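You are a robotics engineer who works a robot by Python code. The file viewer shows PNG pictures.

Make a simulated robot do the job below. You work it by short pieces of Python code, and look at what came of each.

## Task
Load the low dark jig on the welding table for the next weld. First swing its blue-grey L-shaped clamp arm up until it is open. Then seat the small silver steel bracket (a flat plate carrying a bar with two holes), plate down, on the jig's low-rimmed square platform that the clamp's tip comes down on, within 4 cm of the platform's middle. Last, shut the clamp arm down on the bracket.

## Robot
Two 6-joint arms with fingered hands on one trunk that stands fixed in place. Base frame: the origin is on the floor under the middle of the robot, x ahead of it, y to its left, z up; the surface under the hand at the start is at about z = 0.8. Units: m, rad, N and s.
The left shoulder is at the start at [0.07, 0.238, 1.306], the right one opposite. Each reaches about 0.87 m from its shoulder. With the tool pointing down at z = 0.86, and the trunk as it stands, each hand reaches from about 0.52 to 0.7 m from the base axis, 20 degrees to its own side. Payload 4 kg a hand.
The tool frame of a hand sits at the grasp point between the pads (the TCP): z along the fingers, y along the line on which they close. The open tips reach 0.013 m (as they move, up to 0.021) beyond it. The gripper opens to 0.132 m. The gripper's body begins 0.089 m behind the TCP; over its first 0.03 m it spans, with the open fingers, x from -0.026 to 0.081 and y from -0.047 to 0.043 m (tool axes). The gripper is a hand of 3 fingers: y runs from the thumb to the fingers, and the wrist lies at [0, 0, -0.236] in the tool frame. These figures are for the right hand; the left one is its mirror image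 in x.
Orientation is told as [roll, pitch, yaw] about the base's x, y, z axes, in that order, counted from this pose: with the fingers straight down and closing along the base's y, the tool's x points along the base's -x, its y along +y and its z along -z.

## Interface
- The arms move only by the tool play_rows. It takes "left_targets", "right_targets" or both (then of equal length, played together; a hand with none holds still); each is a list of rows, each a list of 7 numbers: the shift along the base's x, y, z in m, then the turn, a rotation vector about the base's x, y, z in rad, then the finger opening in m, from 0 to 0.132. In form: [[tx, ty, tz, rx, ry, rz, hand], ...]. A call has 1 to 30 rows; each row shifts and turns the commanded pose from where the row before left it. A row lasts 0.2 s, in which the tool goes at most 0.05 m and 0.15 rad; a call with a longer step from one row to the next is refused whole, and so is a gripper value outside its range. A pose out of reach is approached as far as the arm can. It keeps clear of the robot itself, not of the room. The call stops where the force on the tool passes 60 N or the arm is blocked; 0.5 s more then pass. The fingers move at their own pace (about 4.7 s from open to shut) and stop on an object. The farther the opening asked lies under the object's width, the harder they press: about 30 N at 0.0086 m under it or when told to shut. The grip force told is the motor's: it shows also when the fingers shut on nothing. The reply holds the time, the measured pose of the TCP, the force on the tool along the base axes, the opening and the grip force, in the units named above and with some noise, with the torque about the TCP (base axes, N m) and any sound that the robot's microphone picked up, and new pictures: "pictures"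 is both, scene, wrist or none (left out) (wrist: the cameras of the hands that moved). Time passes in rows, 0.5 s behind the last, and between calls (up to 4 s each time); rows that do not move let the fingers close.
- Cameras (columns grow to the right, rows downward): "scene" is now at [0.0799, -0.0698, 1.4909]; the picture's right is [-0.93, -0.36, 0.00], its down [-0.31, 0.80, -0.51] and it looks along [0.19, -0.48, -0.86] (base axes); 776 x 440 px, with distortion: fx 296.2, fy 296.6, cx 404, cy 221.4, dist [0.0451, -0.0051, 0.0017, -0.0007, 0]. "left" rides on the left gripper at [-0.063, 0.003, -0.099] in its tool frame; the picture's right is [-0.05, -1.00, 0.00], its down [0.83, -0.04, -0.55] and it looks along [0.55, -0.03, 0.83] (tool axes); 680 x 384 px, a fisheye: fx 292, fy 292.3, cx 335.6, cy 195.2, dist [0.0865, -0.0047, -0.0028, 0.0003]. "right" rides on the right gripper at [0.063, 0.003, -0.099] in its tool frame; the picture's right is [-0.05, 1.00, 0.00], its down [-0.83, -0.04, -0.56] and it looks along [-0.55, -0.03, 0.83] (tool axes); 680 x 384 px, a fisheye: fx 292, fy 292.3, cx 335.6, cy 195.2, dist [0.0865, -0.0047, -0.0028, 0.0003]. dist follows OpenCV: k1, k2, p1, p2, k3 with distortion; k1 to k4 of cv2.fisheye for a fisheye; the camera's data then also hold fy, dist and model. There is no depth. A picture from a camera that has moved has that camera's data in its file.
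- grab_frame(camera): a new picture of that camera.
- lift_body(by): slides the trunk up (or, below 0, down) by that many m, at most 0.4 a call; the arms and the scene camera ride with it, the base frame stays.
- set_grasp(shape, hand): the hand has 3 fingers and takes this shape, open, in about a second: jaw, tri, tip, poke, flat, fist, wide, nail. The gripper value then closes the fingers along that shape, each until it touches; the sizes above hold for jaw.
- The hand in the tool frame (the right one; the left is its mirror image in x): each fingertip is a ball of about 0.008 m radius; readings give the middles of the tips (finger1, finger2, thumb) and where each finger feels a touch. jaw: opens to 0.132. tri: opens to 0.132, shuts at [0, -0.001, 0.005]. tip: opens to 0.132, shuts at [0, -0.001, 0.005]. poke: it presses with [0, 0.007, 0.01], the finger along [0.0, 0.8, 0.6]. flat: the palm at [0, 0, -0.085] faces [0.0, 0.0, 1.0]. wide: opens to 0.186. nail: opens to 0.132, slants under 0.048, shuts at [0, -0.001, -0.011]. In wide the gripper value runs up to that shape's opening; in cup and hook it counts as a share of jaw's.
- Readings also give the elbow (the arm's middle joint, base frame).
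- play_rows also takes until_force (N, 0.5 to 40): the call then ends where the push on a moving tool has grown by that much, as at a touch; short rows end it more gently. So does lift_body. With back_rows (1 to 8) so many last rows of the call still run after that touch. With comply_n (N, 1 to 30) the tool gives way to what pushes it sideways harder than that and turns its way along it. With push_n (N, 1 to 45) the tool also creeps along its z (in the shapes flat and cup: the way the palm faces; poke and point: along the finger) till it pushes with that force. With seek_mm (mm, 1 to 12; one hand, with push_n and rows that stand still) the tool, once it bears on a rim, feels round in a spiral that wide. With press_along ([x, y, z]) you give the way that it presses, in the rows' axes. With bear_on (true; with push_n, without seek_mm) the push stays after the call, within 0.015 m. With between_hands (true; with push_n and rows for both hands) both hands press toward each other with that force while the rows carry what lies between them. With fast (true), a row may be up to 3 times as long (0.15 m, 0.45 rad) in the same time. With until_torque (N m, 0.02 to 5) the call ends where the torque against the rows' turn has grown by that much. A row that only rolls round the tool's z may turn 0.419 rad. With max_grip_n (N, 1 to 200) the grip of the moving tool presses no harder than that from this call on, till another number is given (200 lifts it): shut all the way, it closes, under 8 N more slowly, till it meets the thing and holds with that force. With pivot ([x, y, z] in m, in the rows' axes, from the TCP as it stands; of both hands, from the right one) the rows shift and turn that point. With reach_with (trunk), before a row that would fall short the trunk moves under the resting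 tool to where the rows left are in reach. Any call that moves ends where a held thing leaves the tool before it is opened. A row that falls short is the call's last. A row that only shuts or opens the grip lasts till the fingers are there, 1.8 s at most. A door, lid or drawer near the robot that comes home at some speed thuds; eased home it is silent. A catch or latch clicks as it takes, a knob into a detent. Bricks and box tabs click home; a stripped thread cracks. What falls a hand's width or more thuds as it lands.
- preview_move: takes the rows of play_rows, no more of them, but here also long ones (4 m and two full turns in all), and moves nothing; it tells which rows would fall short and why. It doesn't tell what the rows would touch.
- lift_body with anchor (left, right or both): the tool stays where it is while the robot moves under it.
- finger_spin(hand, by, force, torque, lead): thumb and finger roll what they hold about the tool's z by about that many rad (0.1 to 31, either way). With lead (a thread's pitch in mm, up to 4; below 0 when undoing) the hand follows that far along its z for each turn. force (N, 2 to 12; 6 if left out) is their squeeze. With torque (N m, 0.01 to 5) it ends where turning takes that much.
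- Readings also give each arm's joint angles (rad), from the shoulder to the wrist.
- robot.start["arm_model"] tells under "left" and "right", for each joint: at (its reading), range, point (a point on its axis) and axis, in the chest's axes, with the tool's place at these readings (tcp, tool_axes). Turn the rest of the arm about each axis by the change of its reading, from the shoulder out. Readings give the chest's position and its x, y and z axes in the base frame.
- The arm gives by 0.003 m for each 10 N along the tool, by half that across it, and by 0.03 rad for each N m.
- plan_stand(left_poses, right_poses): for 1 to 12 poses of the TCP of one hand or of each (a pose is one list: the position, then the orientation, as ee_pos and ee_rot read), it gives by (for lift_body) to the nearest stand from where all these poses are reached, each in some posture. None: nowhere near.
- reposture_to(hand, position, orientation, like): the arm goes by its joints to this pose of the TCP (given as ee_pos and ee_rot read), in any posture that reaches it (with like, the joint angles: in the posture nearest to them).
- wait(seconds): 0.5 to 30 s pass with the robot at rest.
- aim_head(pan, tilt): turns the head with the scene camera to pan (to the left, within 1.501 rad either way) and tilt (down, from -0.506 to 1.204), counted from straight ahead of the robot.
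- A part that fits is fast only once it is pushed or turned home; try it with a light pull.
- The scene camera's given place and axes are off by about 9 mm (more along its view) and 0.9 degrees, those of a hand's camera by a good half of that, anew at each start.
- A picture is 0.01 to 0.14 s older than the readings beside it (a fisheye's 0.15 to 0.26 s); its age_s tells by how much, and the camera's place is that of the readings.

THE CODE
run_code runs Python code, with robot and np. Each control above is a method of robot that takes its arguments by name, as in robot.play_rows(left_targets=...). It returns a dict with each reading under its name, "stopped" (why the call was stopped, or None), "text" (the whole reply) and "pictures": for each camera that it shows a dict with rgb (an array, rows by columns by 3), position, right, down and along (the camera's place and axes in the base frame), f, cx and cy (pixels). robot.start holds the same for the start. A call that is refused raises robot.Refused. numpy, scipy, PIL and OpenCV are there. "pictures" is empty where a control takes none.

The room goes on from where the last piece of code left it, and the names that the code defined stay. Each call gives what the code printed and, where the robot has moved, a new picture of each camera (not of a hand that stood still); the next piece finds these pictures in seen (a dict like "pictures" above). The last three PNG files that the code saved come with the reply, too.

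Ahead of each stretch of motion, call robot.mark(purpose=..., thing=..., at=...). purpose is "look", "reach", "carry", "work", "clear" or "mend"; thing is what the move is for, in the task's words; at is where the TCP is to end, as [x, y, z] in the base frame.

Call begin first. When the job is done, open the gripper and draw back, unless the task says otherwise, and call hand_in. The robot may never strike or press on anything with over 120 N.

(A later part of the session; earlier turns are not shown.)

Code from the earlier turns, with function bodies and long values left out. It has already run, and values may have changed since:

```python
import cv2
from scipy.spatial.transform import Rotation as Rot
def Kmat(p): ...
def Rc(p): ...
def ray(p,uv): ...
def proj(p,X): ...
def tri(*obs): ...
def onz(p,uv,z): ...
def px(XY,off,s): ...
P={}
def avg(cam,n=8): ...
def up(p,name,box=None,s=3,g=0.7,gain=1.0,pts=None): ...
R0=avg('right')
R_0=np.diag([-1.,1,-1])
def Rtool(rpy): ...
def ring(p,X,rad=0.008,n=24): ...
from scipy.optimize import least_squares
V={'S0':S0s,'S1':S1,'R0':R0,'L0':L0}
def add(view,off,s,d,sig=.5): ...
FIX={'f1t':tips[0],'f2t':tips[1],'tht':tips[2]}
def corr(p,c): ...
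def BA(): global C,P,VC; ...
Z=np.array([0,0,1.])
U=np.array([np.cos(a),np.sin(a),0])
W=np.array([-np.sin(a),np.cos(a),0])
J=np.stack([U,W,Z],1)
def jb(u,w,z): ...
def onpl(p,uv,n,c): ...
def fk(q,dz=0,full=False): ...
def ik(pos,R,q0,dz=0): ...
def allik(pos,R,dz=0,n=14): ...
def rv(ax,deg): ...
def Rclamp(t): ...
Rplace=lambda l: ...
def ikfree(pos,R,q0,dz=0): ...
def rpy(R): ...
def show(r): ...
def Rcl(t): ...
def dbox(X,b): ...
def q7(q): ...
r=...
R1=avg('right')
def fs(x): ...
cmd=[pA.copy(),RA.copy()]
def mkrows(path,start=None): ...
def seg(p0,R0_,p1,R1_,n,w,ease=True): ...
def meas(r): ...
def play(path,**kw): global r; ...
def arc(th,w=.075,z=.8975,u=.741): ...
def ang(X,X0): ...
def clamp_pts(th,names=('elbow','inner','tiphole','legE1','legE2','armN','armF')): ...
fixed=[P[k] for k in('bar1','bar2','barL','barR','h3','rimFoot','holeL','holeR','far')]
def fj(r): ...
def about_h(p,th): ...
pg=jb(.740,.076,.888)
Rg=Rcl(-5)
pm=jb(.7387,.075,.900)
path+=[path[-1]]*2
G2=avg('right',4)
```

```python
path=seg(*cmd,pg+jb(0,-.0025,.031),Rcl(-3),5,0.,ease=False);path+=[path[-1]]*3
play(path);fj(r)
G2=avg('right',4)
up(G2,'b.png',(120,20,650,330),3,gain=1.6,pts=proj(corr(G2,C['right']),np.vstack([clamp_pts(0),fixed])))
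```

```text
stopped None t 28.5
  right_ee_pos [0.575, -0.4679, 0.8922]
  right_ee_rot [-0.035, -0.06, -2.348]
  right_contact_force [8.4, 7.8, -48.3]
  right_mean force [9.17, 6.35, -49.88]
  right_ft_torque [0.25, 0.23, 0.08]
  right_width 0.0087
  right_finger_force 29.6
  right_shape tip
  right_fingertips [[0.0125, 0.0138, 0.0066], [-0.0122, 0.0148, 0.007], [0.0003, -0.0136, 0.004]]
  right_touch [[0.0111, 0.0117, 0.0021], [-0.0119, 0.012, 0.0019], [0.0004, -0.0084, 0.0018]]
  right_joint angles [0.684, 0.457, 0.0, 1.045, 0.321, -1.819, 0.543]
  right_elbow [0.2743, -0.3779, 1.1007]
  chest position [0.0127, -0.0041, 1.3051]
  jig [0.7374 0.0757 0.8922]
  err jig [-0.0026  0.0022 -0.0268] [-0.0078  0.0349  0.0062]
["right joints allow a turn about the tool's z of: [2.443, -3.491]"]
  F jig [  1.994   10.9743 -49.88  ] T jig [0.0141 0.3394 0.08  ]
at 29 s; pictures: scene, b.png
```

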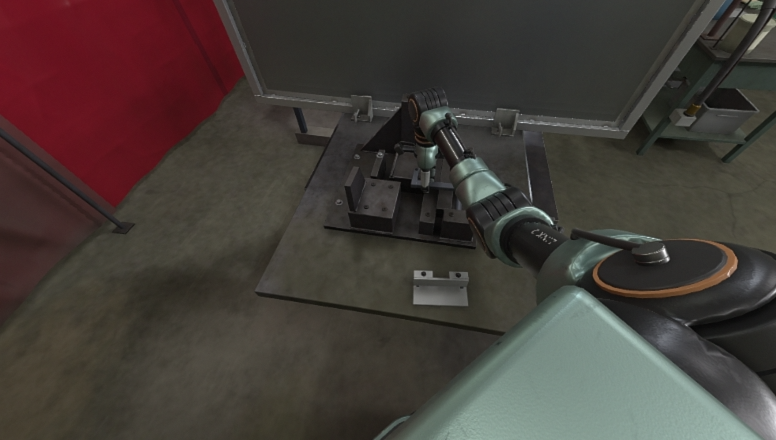

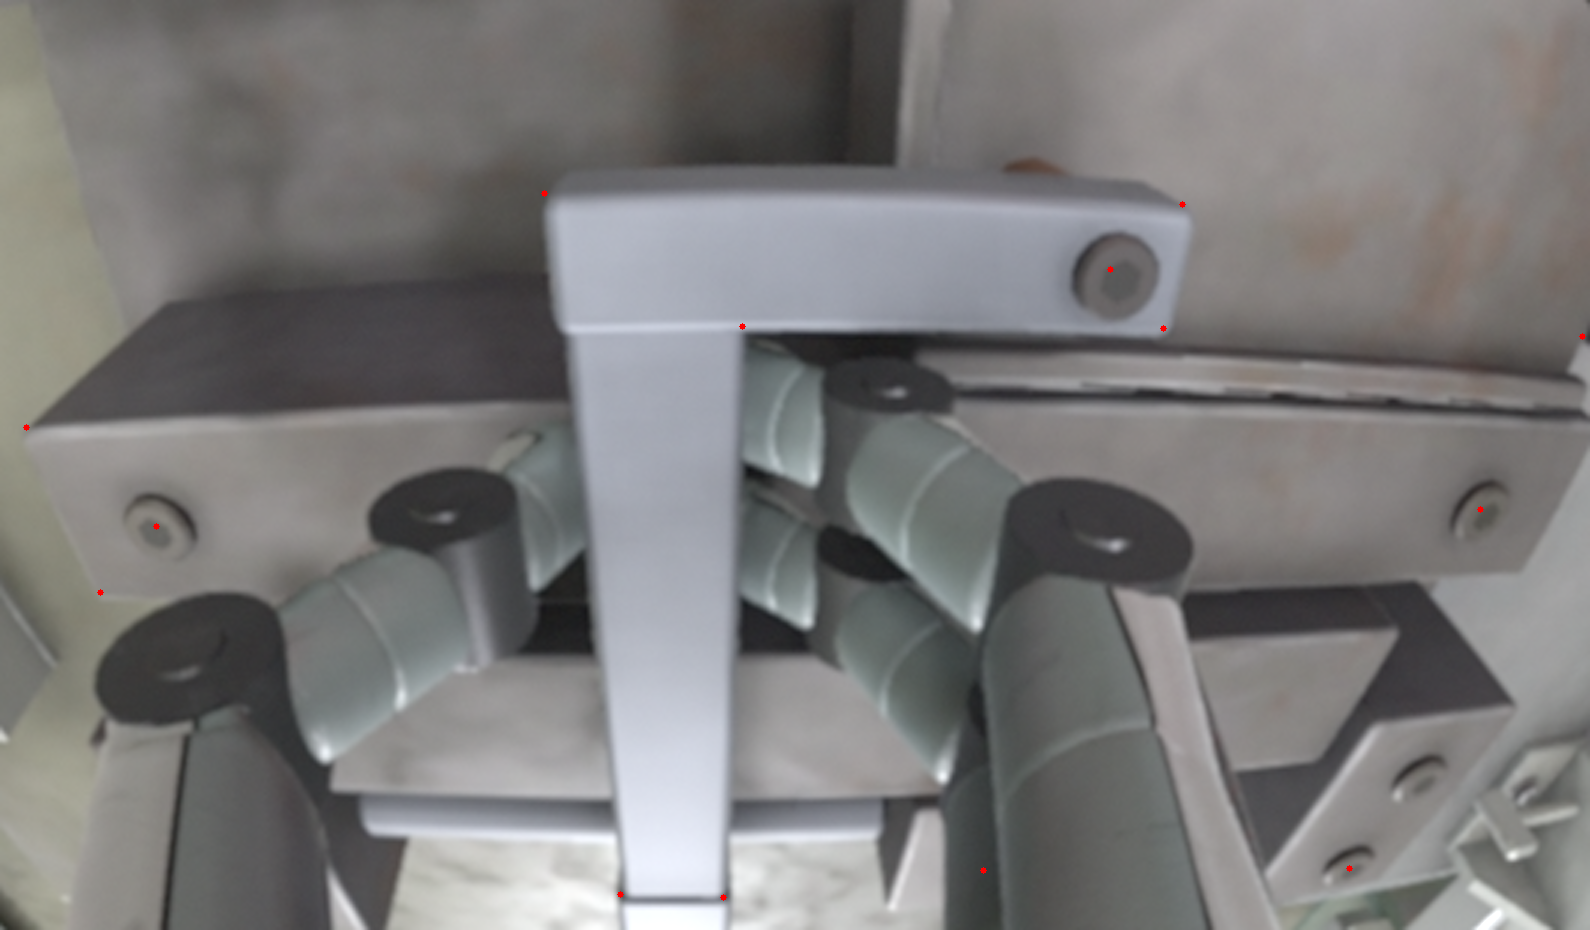

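```python
GL=avg('right',8);SL=avg('scene',8)
robot.mark(purpose="mend",thing="clamp arm",at=jb(.739,.0757,.891).tolist())
path=seg(*cmd,jb(.739,.0757,.891),Rcl(-3.5),6,0.);path+=[path[-1]]*2
play(path);fj(r)
GU=avg('right',8);SU=avg('scene',8)
def gray(p): return cv2.cvtColor(np.clip(p['rgb']*2,0,255).astype(np.uint8),cv2.COLOR_RGB2GRAY)
fn=['bar1','bar2','barL','far','rimFoot','sideR','holeL','holeR','topFL','nFL','bbc']
cn=['elbow','inner','tiphole','legE1','armN','armF']
cu=corr(GU,C['right'])
a=proj(cu,[P[k] for k in fn+cn]).astype(np.float32)
b,stt,er=cv2.calcOpticalFlowPyrLK(gray(GU),gray(GL),a.reshape(-1,1,2),None,winSize=(15,15),maxLevel=2);b=b[:,0]
def f(x):
    c=corr(corr(GL,C['right']),x[:6]);return (proj(c,np.vstack([[P[k] for k in fn],clamp_pts(x[6],cn)]))-b).ravel()
s=least_squares(f,np.zeros(7),loss='soft_l1',f_scale=.2,x_scale=[.001]*6+[.1]);print(s.x);print(s.fun.reshape(-1,2))
```

```text
stopped None t 30.2
  right_ee_pos [0.5762, -0.469, 0.8891]
  right_ee_rot [-0.006, -0.062, -2.355]
  right_contact_force [-0.2, 3.7, -6.2]
  right_mean force [0.67, 4.06, -6.31]
  right_ft_torque [0.07, 0.06, 0.11]
  right_width 0.0116
  right_finger_force 30.0
  right_shape tip
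  right_fingertips [[0.012, 0.0108, 0.0052], [-0.0119, 0.0122, 0.0049], [-0.0006, -0.013, 0.0024]]
  right_touch [[0.0106, 0.0109, -0.0019], [-0.0101, 0.0107, 0.0056], [0.0013, -0.0104, 0.0014]]
  right_joint angles [0.696, 0.443, 0.0, 0.998, 0.291, -1.768, 0.536]
  right_elbow [0.2798, -0.3742, 1.1018]
  chest position [0.0048, -0.0005, 1.305]
  jig [0.7391 0.0758 0.8891]
  err jig [ 0.0001  0.0001 -0.0019] [-0.0009  0.006   0.0008]
["right joints allow a turn about the tool's z of: [2.443, -3.491]"]
  F jig [-2.3971  3.3446 -6.31  ] T jig [0.0071 0.0919 0.11  ]
[-0.0008  0.0008 -0.0007  0.0014  0.0029 -0.0001 -0.0331]
[[ 0.1349  0.1478]
 [ 0.0399 -0.1356]
 [-0.5086  0.2269]
 [ 0.2212 -0.0937]
 [-0.0595 -0.1524]
 [-0.0586  0.1887]
 [ 0.0468 -0.0436]
 [ 0.0707 -0.0173]
 [ 0.1478 -0.2598]
 [-0.0084  0.1499]
 [-0.0394 -0.0502]
 [ 0.223  -0.4481]
 [-0.0632  0.0911]
 [-0.3704 -0.0816]
 [ 0.568   0.7943]
 [-0.2001 -0.0878]
 [-0.1697  0.0816]]
at 30 s; pictures: scene, right, left
```

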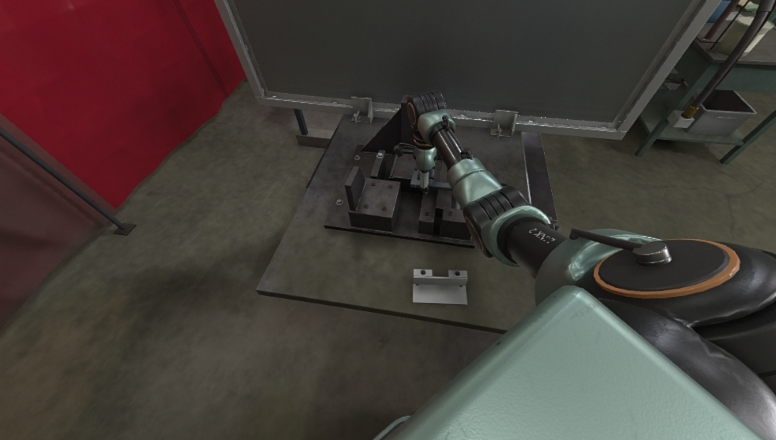

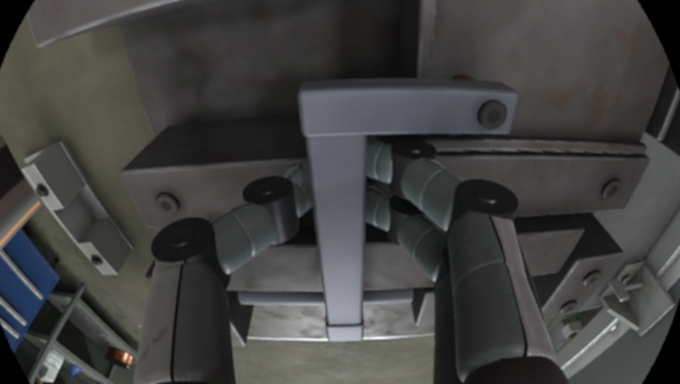

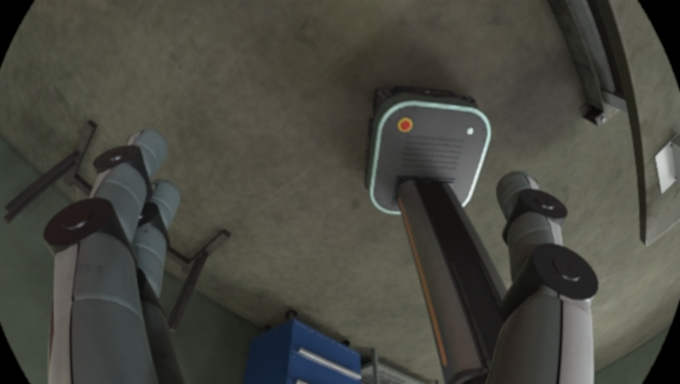

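```python
from scipy.interpolate import PchipInterpolator
def Rleg(t,lean=4): return rv(U,t)@rv(W,-lean)@rv(Z,-37)@R_0
def sm(s): s=np.clip(s,0,1);return s*s*(3-2*s)
pL=jb(.7605,.110,.8865);RL=Rleg(0)
robot.mark(purpose="mend",thing="clamp arm",at=pL.tolist())
p0,Ra=cmd[0].copy(),cmd[1].copy()
path=[(p0-Z*.003,Ra,0.),(p0-Z*.003,Ra,.030)]
d=Rot.from_matrix(RL@Ra.T).as_rotvec();n=25
zz=PchipInterpolator([0,4,8,18,22,25],[.888,.917,.924,.924,.921,.914])
for i in range(1,n+1):
    s=sm((i-3)/19);p=p0+(pL-p0)*s;p[2]=zz(i)
    path.append((p,Rot.from_rotvec(d*s).as_matrix()@Ra,.030))
print(robot.preview_move(right_targets=mkrows(path))['text'])
play(path);fj(r)
G3=avg('right',6)
up(G3,'b.png',(80,0,620,384),3,gain=1.6,pts=proj(corr(G3,C['right']),[v for k,v in P.items() if k not in FIX]))
```

```text
every row is in reach
right fingertips at the last pose, as now bent (base frame): [[0.613, -0.445, 0.908], [0.633, -0.459, 0.91], [0.608, -0.471, 0.911]]
stopped None t 36.9
  right_ee_pos [0.6163, -0.4612, 0.9131]
  right_ee_rot [-0.012, -0.072, -0.648]
  right_contact_force [-0.4, -0.3, 0.5]
  right_ft_torque [-0.05, -0.04, 0.04]
  right_width 0.0315
  right_finger_force 0.1
  right_shape tip
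  right_fingertips [[0.012, 0.0229, 0.0053], [-0.0128, 0.0224, 0.005], [-0.0005, -0.0233, 0.0033]]
  right_joint angles [0.777, 0.412, 0.0, 0.96, 0.257, -1.709, -1.166]
  right_elbow [0.2968, -0.3652, 1.1208]
  chest position [0.003, 0.0008, 1.305]
  jig [0.7619 0.1097 0.9131]
  err jig [ 0.0014 -0.0003 -0.0009] [-0.0018 -0.0032 -0.0027]
["right joints allow a turn about the tool's z of: [4.189, -1.745]"]
  F jig [-0.0707 -0.495   0.5   ] T jig [-0.0071 -0.0636  0.04  ]
at 37 s; pictures: scene, right, b.png
```

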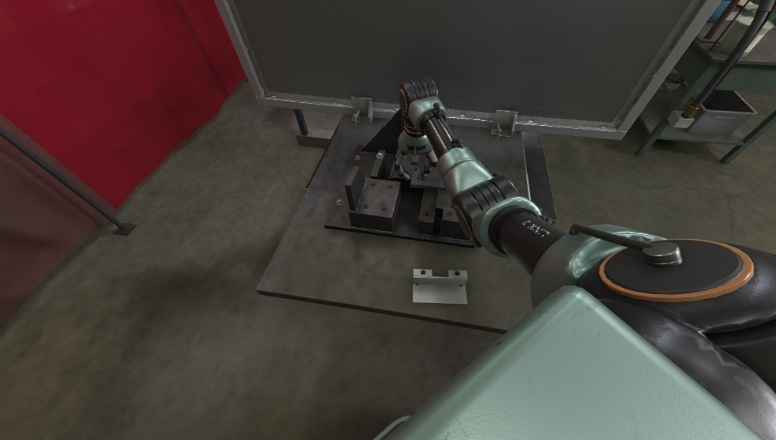

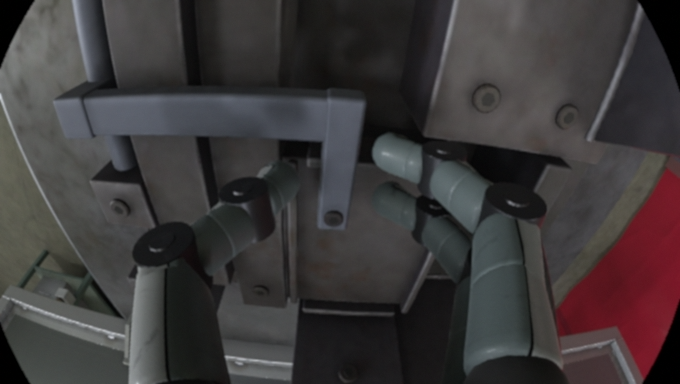

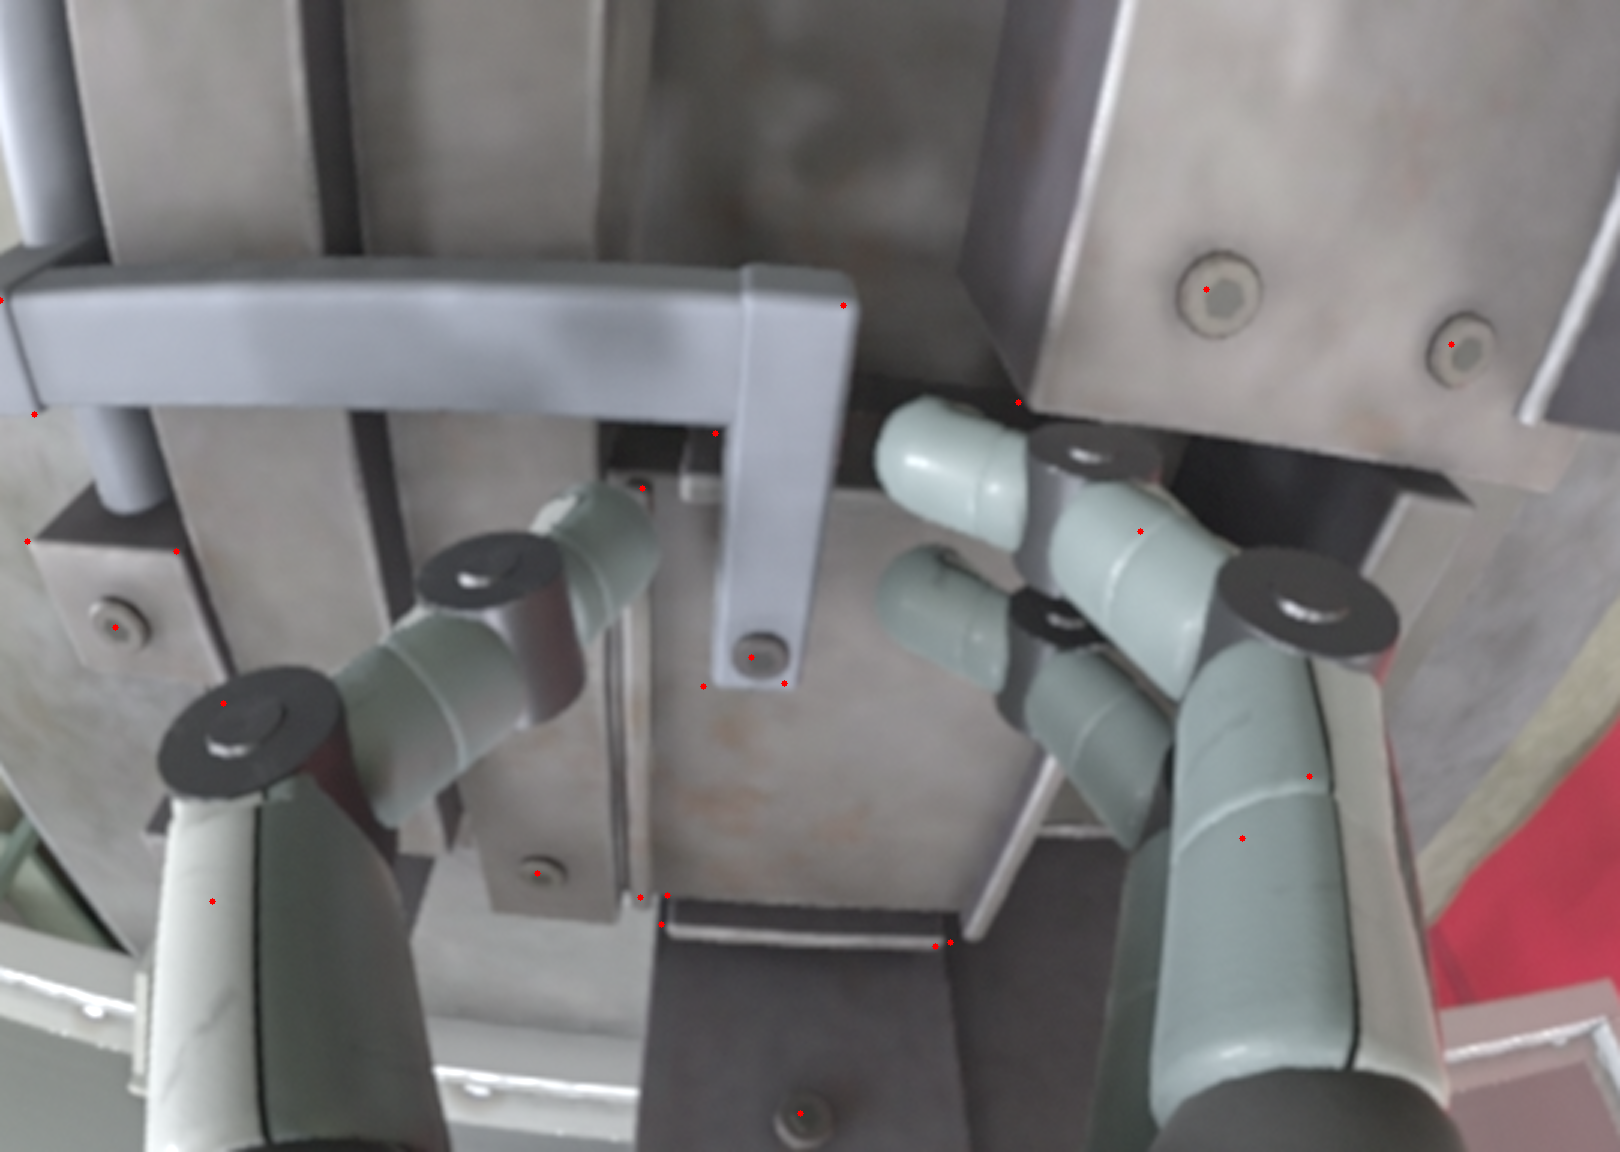

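```python
V['R3']=G3
add('R3',(80,0),3,dict(bb1=(1224,297),bb4=(1467,351),bbc2=(1032,410),inner=(726,425),tiphole=(762,657),legE1=(800,687),legE2=(713,687),elbow=(858,305),h3=(114,627),sbR=(29,541),sbL=(182,549),bar2=(540,877),rimF_R=(669,929),rimF_L=(946,941),rimFoot=(672,898),f2=(802,1125),armF=(38,410)),.8)
BA()
for k in ('inner','elbow','legE1','legE2','tiphole','rimF_R','rimF_L','rimFoot','armF'): print(k,P[k]@J)
s=least_squares(fs,[-.016,.869,.009]);H=s.x[:2];print(s.x)
pL=jb(P['inner']@U+.0098,P['tiphole']@W,.8855)
path=seg(*cmd,pL,RL,6,.028)+[(pL,RL,.028),(pL,RL,0.),(pL,RL,0.),(pL,RL,0.)]
play(path);fj(r)
```

```text
cost 61.26339324179078 288 {'scene': array([ 0.01  , -0.0043,  0.0168, -0.0017,  0.0076,  0.0008]), 'right': array([-0.0003,  0.0018, -0.0002,  0.0036,  0.0034, -0.0037]), 'left': array([-0.0013, -0.0008,  0.005 ,  0.0009, -0.0092, -0.0015])}
  big R0 inner [ 0.4717 -1.085 ]
inner [0.7503 0.1022 0.8979]
elbow [0.7301 0.1181 0.8989]
legE1 [0.7994 0.1179 0.8981]
legE2 [0.7999 0.103  0.899 ]
tiphole [0.7903 0.1108 0.9012]
rimF_R [0.9198 0.0941 0.8774]
rimF_L [0.9169 0.1749 0.8798]
rimFoot [0.9161 0.095  0.8694]
armF [ 0.7497 -0.0077  0.904 ]
[-0.0185  0.8742  0.0082]
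stopped None t 40.3
  right_ee_pos [0.6184, -0.4586, 0.8917]
  right_ee_rot [-0.012, -0.082, -0.651]
  right_contact_force [-1.2, -0.2, 9.8]
  right_mean force [-0.08, 2.76, 11.69]
  right_ft_torque [-0.14, 0.05, -0.23]
  right_width 0.0157
  right_finger_force 29.4
  right_shape tip
  right_fingertips [[0.0133, 0.0132, 0.006], [-0.012, 0.0109, 0.0019], [-0.0008, -0.016, 0.0035]]
  right_touch [[0.0117, 0.0093, 0.0029], [-0.0095, 0.0072, 0.0059], [-0.0037, -0.0135, 0.0104]]
  right_joint angles [0.77, 0.396, 0.0, 0.899, 0.243, -1.634, -1.169]
  right_elbow [0.2978, -0.3632, 1.1137]
  chest position [0.0013, 0.0019, 1.3054]
  jig [0.7616 0.113  0.8917]
  err jig [0.0015 0.0022 0.0062] [-0.0005 -0.0131 -0.0057]
["right joints allow a turn about the tool's z of: [4.189, -1.745]"]
  F jig [-2.0082  1.895  11.69  ] T jig [-0.1344 -0.0636 -0.23  ]
at 40 s; pictures: scene, right
```

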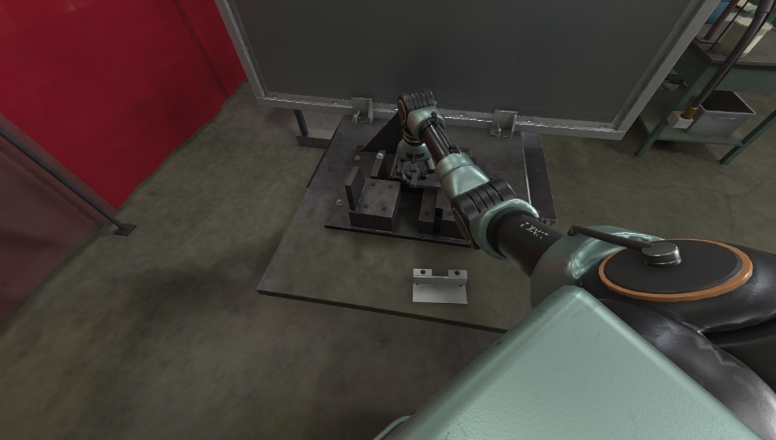

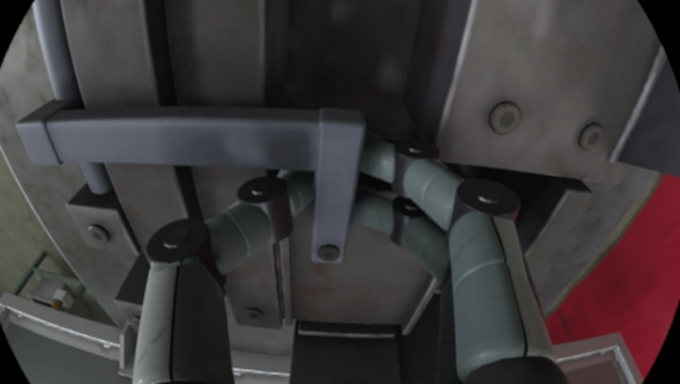

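```python
robot.mark(purpose="work",thing="clamp arm",at=about_h(pL,85).tolist())
def clamp_view(th=0,name='b.png'):
    G=avg('right',4)
    up(G,name,(0,0,680,384),2,gain=1.6,pts=proj(corr(G,C['right']),np.vstack([clamp_pts(th),[P[k] for k in('bb1','bb4','bbc2','h3','sbL','sbR','bar2','rimF_R','rimF_L')]])));return G
path=seg(*cmd,jb(.7612,.111,.912),RL,10,0.,ease=False);path+=[path[-1]]*2
play(path);fj(r);G4=clamp_view()
```

```text
stopped None t 42.8
  right_ee_pos [0.6162, -0.4608, 0.8965]
  right_ee_rot [-0.012, -0.057, -0.647]
  right_contact_force [2.0, 3.9, -24.2]
  right_mean force [1.33, 3.39, -24.23]
  right_ft_torque [0.0, -0.04, -0.14]
  right_width 0.012
  right_finger_force 30.1
  right_shape tip
  right_fingertips [[0.0125, 0.0153, 0.0068], [-0.0116, 0.0128, 0.0044], [0.0003, -0.0135, 0.0028]]
  right_touch [[0.0121, 0.0101, 0.0068], [-0.0114, 0.0069, 0.0023], [-0.0012, -0.0066, 0.0025]]
  right_joint angles [0.764, 0.407, 0.0, 0.935, 0.26, -1.681, -1.168]
  right_elbow [0.2951, -0.3634, 1.1117]
  chest position [0.008, -0.0027, 1.3054]
  jig [0.7616 0.1099 0.8965]
  err jig [ 0.0004 -0.0011 -0.0155] [-0.0039  0.0117 -0.0017]
["right joints allow a turn about the tool's z of: [4.189, -1.745]"]
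  F jig [ -1.4566   3.3375 -24.23  ] T jig [ 0.0283 -0.0283 -0.14  ]
at 43 s; pictures: scene, right, left, b.png
```

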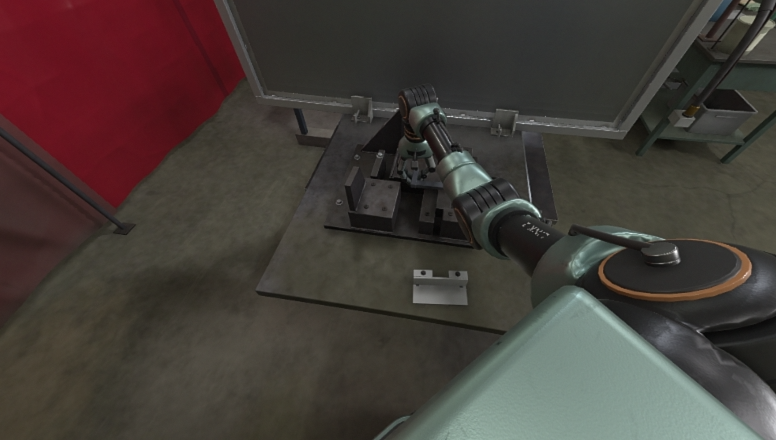

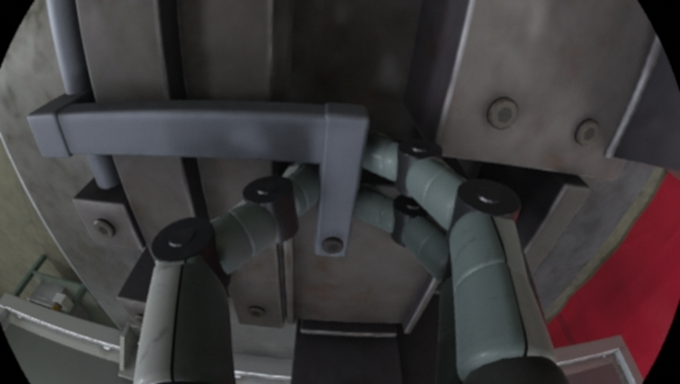

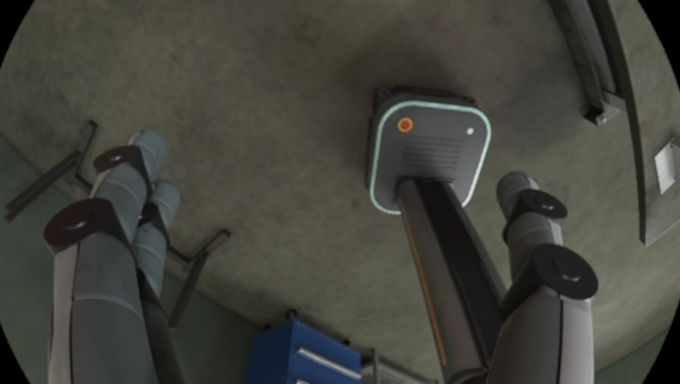

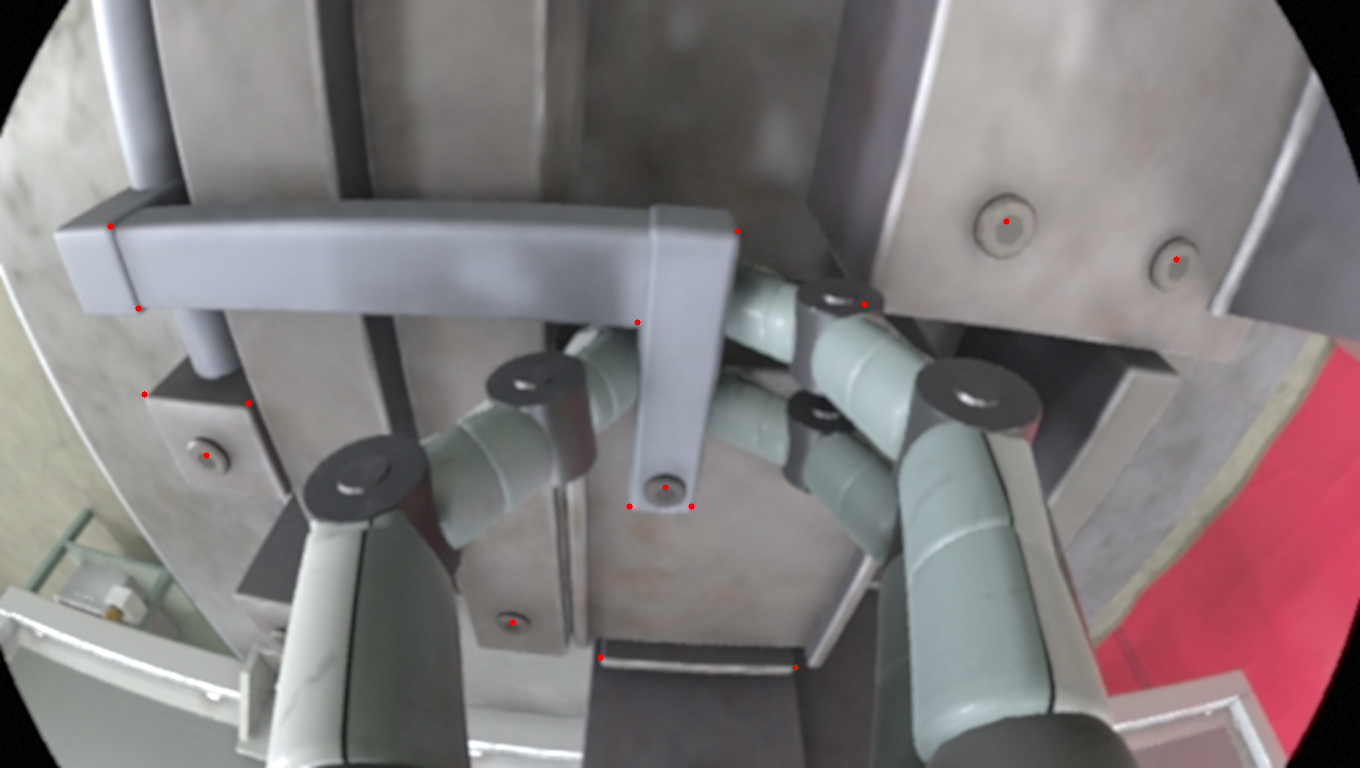

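```python
def Rd(t,psi=45): return rv(U,t)@rv(Z,-45+psi)@R_0
pD=jb(.744,.1058,.880)
robot.mark(purpose="mend",thing="clamp arm",at=pD.tolist())
p1_=jb(.7605,.1115,.897)
path=seg(*cmd,p1_,RL,3,0.)+[(p1_,RL,.036)]
n=8
for i in range(1,n+1):
    s=sm(i/n);R=rv(W,-4*(1-s))@Rd(0,8+37*s)
    th=(p1_-RL[:,1]*.0275)*(1-s)+jb(.7615,.0895,.897)*s
    path.append((th+R[:,1]*.0275,R,.036))
R=Rd(0)
for z,w in((.896,.031),(.894,.027),(.891,.027),(.888,.026),(.885,.025),(.8825,.021),(.881,.016),(.880,.011),(.880,0),(.880,0),(.880,0),(.880,0)):
    path.append((jb(.744,.1058,z),R,w))
play(path);fj(r);G4=clamp_view()
```

```text
stopped None t 49.0
  right_ee_pos [0.6013, -0.4543, 0.8758]
  right_ee_rot [0.001, 0.003, 0.001]
  right_contact_force [3.6, -4.8, 0.2]
  right_mean force [2.53, -4.42, -0.18]
  right_ft_torque [0.04, 0.03, 0.07]
  right_width 0.009
  right_finger_force 30.3
  right_shape tip
  right_fingertips [[0.0123, 0.0052, 0.0014], [-0.0119, 0.0022, 0.0001], [0.0001, -0.0034, -0.0006]]
  right_touch [[0.0079, 0.014, -0.0088], None, [0.0003, -0.0061, -0.01]]
  right_joint angles [0.756, 0.408, 0.0, 0.88, 0.295, -1.672, -1.831]
  right_elbow [0.2931, -0.364, 1.113]
  chest position [0.0049, -0.0027, 1.3046]
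  jig [0.7464 0.1039 0.8758]
  err jig [ 0.0024 -0.0019 -0.0042] [-0.0014  0.0028  0.001 ]
["right joints allow a turn about the tool's z of: [4.712, -1.047]"]
  F jig [ 4.9144 -1.3364 -0.18  ] T jig [0.0071 0.0495 0.07  ]
at 49 s; pictures: scene, right, b.png
```

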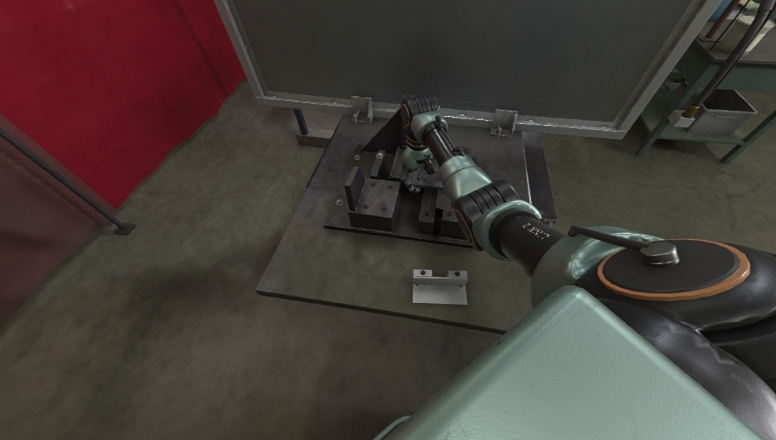

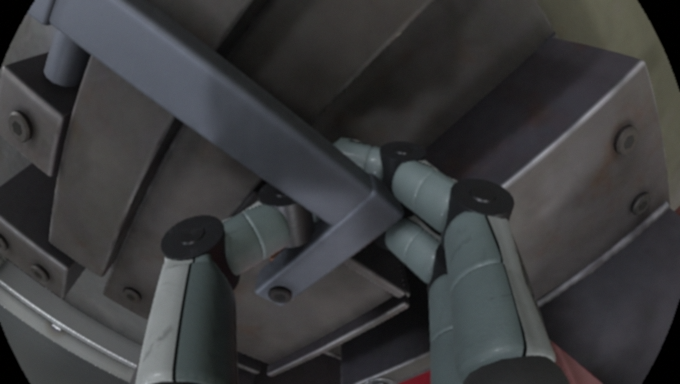

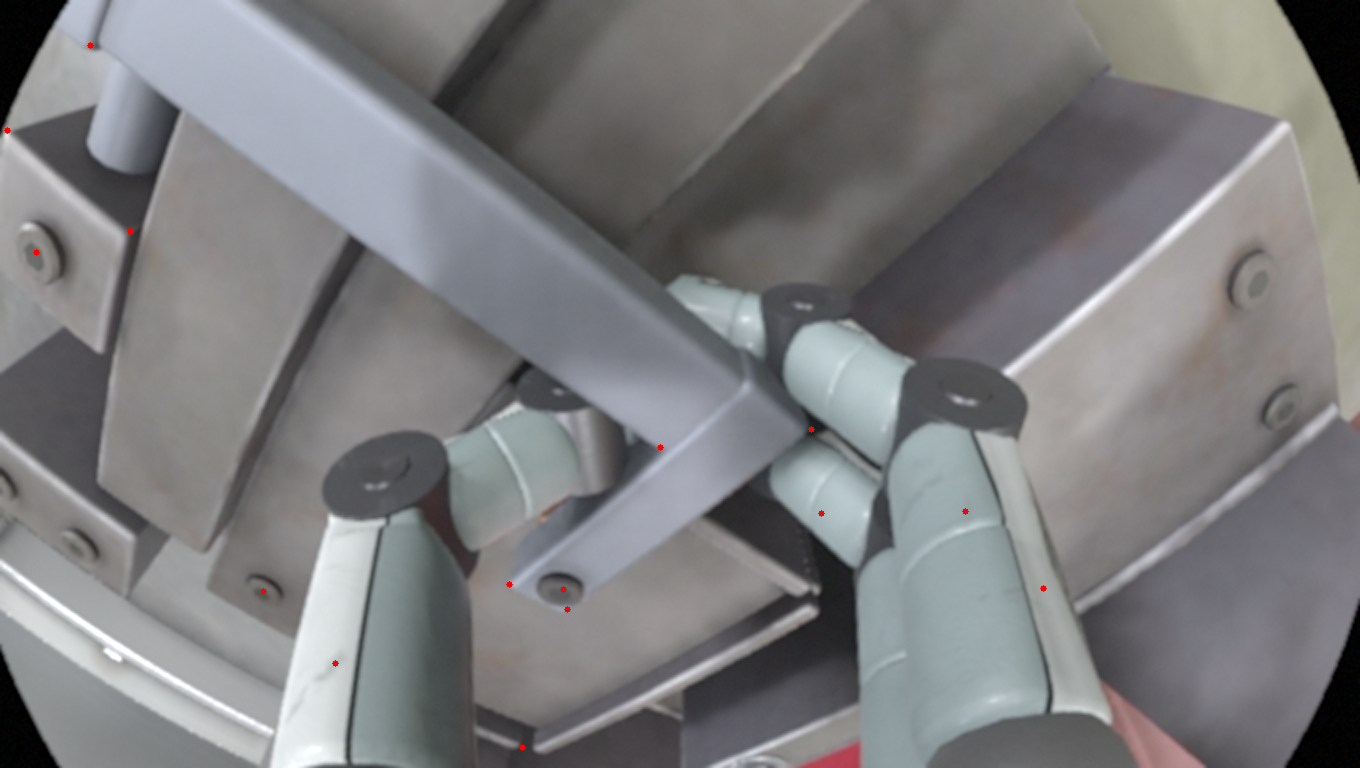

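```python
robot.mark(purpose="work",thing="clamp arm",at=about_h(pD,85).tolist())
path=seg(*cmd,jb(.746,.104,.911),Rd(1),12,0.,ease=False);path+=[path[-1]]*2
play(path);fj(r);G4=clamp_view()
```

```text
stopped None t 52.0
  right_ee_pos [0.6012, -0.4551, 0.8822]
  right_ee_rot [0.014, 0.007, 0.001]
  right_contact_force [10.5, -2.7, -41.4]
  right_mean force [9.57, -3.26, -41.88]
  right_ft_torque [-0.31, -0.02, 0.21]
  right_width 0.003
  right_finger_force 29.9
  right_shape tip
  right_fingertips [[0.0115, 0.007, 0.0043], [-0.0116, 0.004, 0.0022], [-0.0002, -0.0043, 0.0005]]
  right_touch [[0.0089, 0.0173, -0.0095], [-0.0097, 0.0118, -0.0084], [0.0023, -0.0066, -0.0088]]
  right_joint angles [0.726, 0.422, 0.0, 0.965, 0.323, -1.728, -1.81]
  right_elbow [0.2868, -0.3662, 1.1082]
  chest position [0.0138, -0.0072, 1.3047]
  jig [0.7469 0.1033 0.8822]
  err jig [ 0.0009 -0.0007 -0.0288] [-0.0125  0.0148  0.0011]
["right joints allow a turn about the tool's z of: [4.712, -1.047]", 'heard: click']
  F jig [  9.0722   4.4618 -41.88  ] T jig [-0.2051 -0.2333  0.21  ]
at 52 s; pictures: scene, right, left, b.png
```

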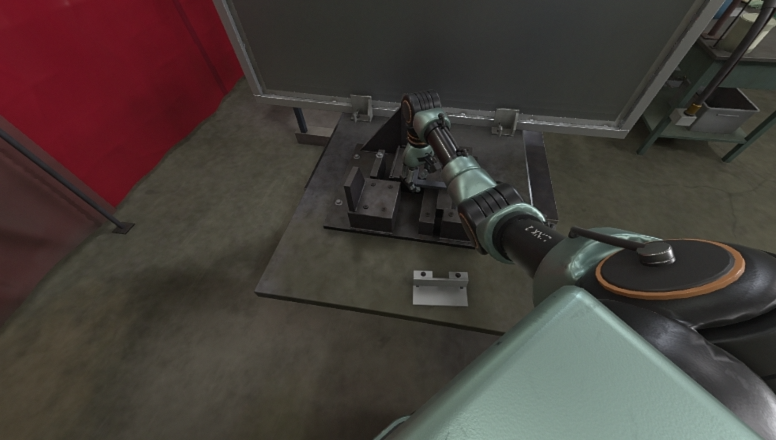

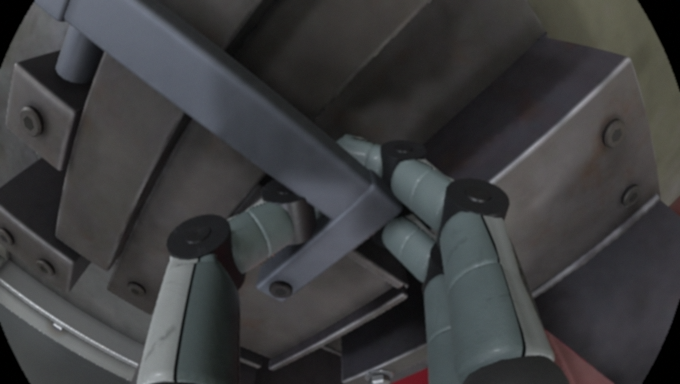

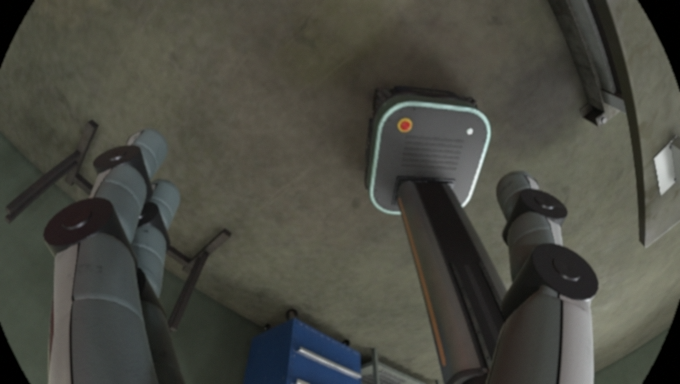

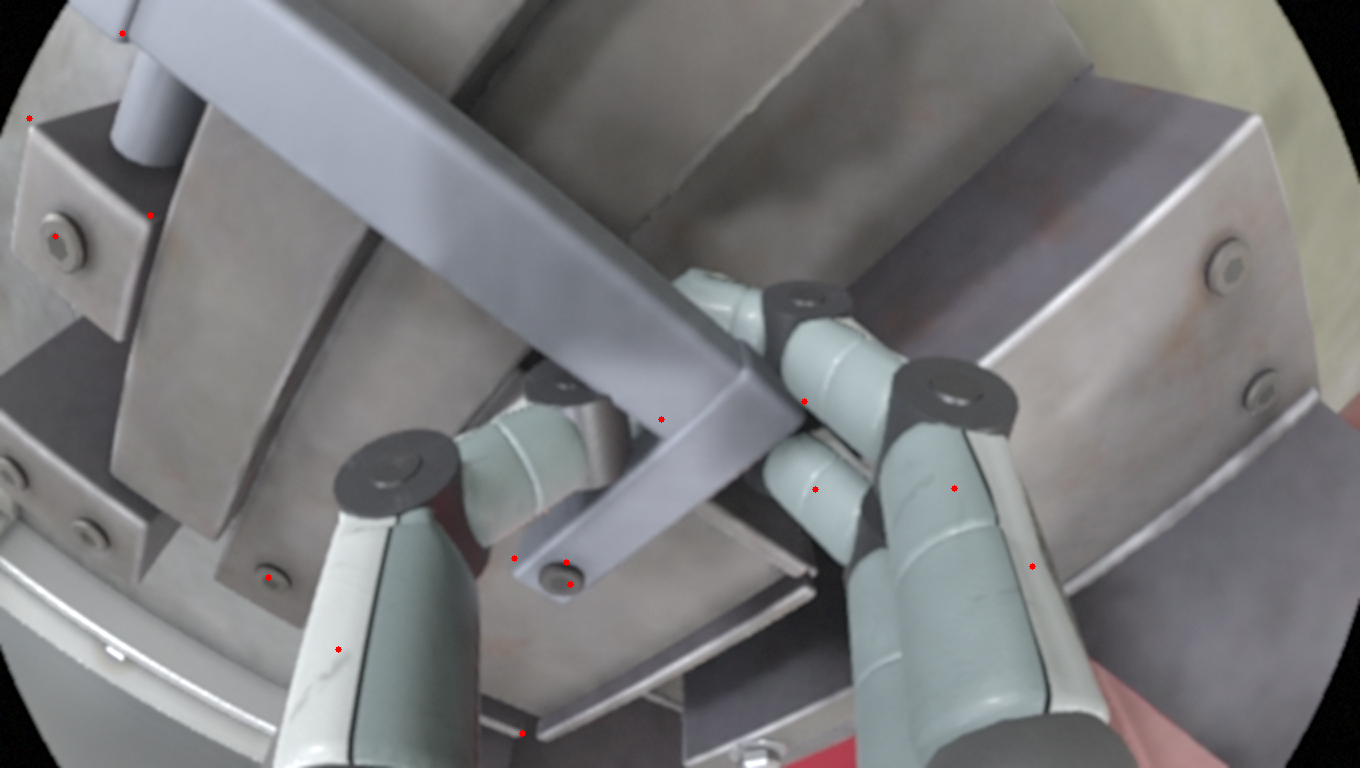

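```python
pD0=jb(.7455,.1040,.879)   # TCP in this grip with the clamp shut
def state(r):
    p,R=meas(r);th,dr=ang(p,pD0);F=np.array(r.get('right_mean force',r['right_contact_force']))
    rad=p-jb(p@U,*H);L=np.linalg.norm(rad);rad/=L;tan=np.cross(U,rad)
    print('  clamp ~%.1f deg, dr %.4f, F U/rad/tan'%(th,dr),np.round([F@U,F@rad,F@tan],1),'torque %.2f'%(F@tan*L+np.array(r['right_ft_torque'])@U));return th
state(r)
path=[(about_h(pD0,t)+jb(-.001,0,.029),Rd(t),0.) for t in np.arange(3,15.1,1.5)];path+=[path[-1]]*2
play(path);th=state(r);G4=clamp_view(th)
```

```text
clamp ~1.5 deg, dr -0.0005, F U/rad/tan [  9.1   1.7 -42.1] torque -5.34
stopped None t 54.6
  right_ee_pos [0.5908, -0.4649, 0.9333]
  right_ee_rot [0.187, -0.174, -0.017]
  right_contact_force [-8.0, -10.1, -26.8]
  right_mean force [-7.34, -10.77, -27.67]
  right_ft_torque [0.07, -0.35, 0.18]
  right_width 0.002
  right_finger_force 29.9
  right_shape tip
  right_fingertips [[0.0117, 0.0041, 0.0033], [-0.0124, -0.0015, 0.0001], [0.0003, -0.0069, 0.0017]]
  right_touch [[0.0097, 0.0135, -0.0103], None, [0.0012, -0.0084, -0.0083]]
  right_joint angles [0.607, 0.604, 0.0, 1.187, 0.723, -1.71, -1.749]
  right_elbow [0.2468, -0.4194, 1.1057]
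  chest position [0.0053, -0.0056, 1.3049]
  jig [0.7465 0.089  0.9333]
  err jig [ 0.002  -0.0096 -0.0062] [-0.0072  0.0071  0.0003]
["right joints allow a turn about the tool's z of: [4.712, -1.222]"]
  clamp ~26.6 deg, dr 0.0001, F U/rad/tan [  2.4 -24.5 -18.1] torque -1.92
at 55 s; pictures: scene, right, left, b.png
```

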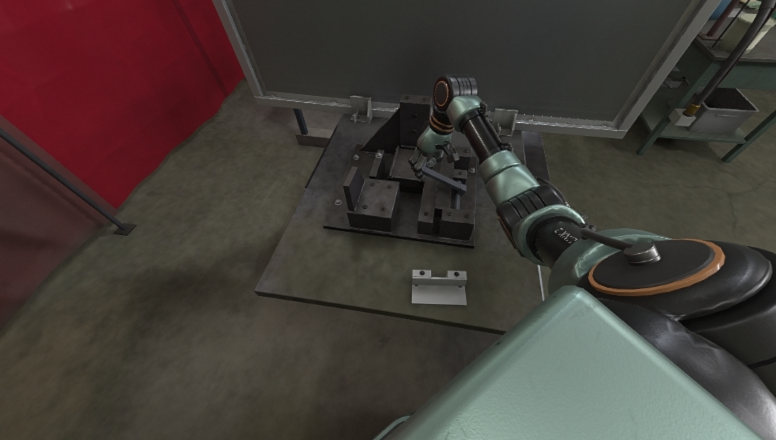

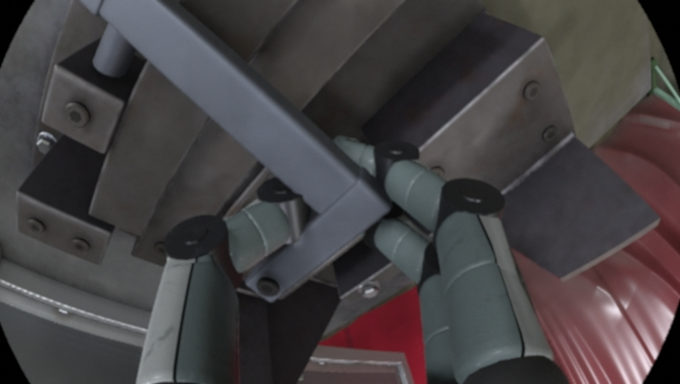

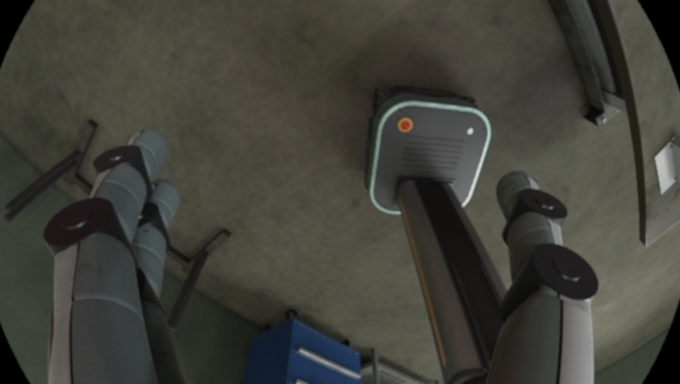

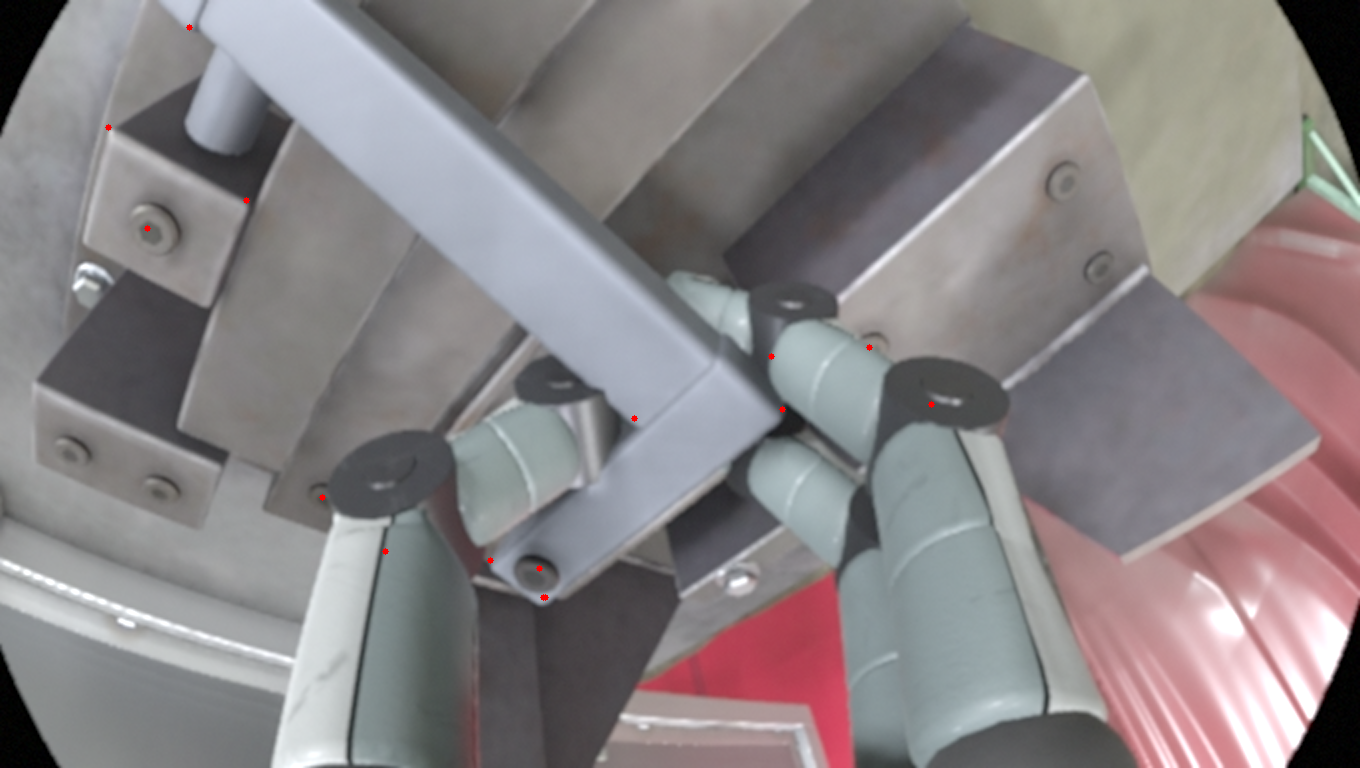

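```python
def lag(t): return np.interp(t,[30,60,100],[14,16,24])
path=[(about_h(pD0,t),Rd(t-lag(t)),0.) for t in (32,36,40)]
play(path);th=state(r)
path=[(about_h(pD0,t),Rd(t-lag(t)),0.) for t in np.arange(42,92.1,2.)]
print(robot.preview_move(right_targets=mkrows(path))['text'])
play(path,until_force=18);th=state(r);G4=clamp_view(th)
```

```text
stopped None t 55.7
  right_ee_pos [0.5767, -0.4803, 0.9597]
  right_ee_rot [0.331, -0.307, -0.055]
  right_contact_force [-5.5, -3.3, -15.7]
  right_ft_torque [0.07, -0.26, 0.06]
  right_width 0.0029
  right_finger_force 30.7
  right_shape tip
  right_fingertips [[0.0125, 0.0025, 0.0019], [-0.0115, -0.0011, -0.0003], [0.0004, -0.006, 0.0021]]
  right_touch [[0.0082, 0.0182, -0.0123], None, [0.0007, -0.0065, -0.007]]
  right_joint angles [0.483, 0.78, 0.0, 1.264, 1.075, -1.576, -1.742]
  right_elbow [0.2009, -0.4637, 1.1153]
  chest position [0.0038, -0.0017, 1.3055]
  jig [0.7474 0.0682 0.9597]
  err jig [ 0.0019 -0.0041  0.0031] [ 0.0054  0.0054 -0.0021]
["right joints allow a turn about the tool's z of: [4.712, -1.222]"]
  clamp ~42.4 deg, dr -0.0009, F U/rad/tan [ -1.6 -15.5  -6.8] torque -0.60
every row is in reach
right fingertips at the last pose, as now bent (base frame): [[0.5, -0.54, 0.99], [0.516, -0.552, 1.004], [0.511, -0.55, 0.992]]
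stopped None t 61.3
  right_ee_pos [0.5115, -0.5464, 0.9943]
  right_ee_rot [1.103, -0.728, -0.47]
  right_contact_force [3.2, 5.4, -18.8]
  right_ft_torque [0.24, -0.24, -0.02]
  right_width 0.0036
  right_finger_force 30.0
  right_shape tip
  right_fingertips [[0.0125, 0.0025, 0.0019], [-0.0115, -0.0019, -0.0001], [-0.0002, -0.0061, 0.0014]]
  right_touch [[0.0072, 0.0177, -0.0136], None, [0.0016, -0.007, -0.0069]]
  right_joint angles [-0.016, 1.121, 0.0, 1.011, 2.48, -1.23, -2.51]
  right_elbow [0.0977, -0.5267, 1.164]
  chest position [0.0053, -0.003, 1.305]
  jig [ 0.748  -0.0247  0.9943]
  err jig [ 0.0025  0.0029 -0.0022] [ 0.0127  0.0006 -0.0091]
["right joints allow a turn about the tool's z of: [5.411, -0.524]"]
  clamp ~90.7 deg, dr -0.0023, F U/rad/tan [ -1.6 -19.1  -5.1] torque -0.27
at 61 s; pictures: scene, right, b.png
```

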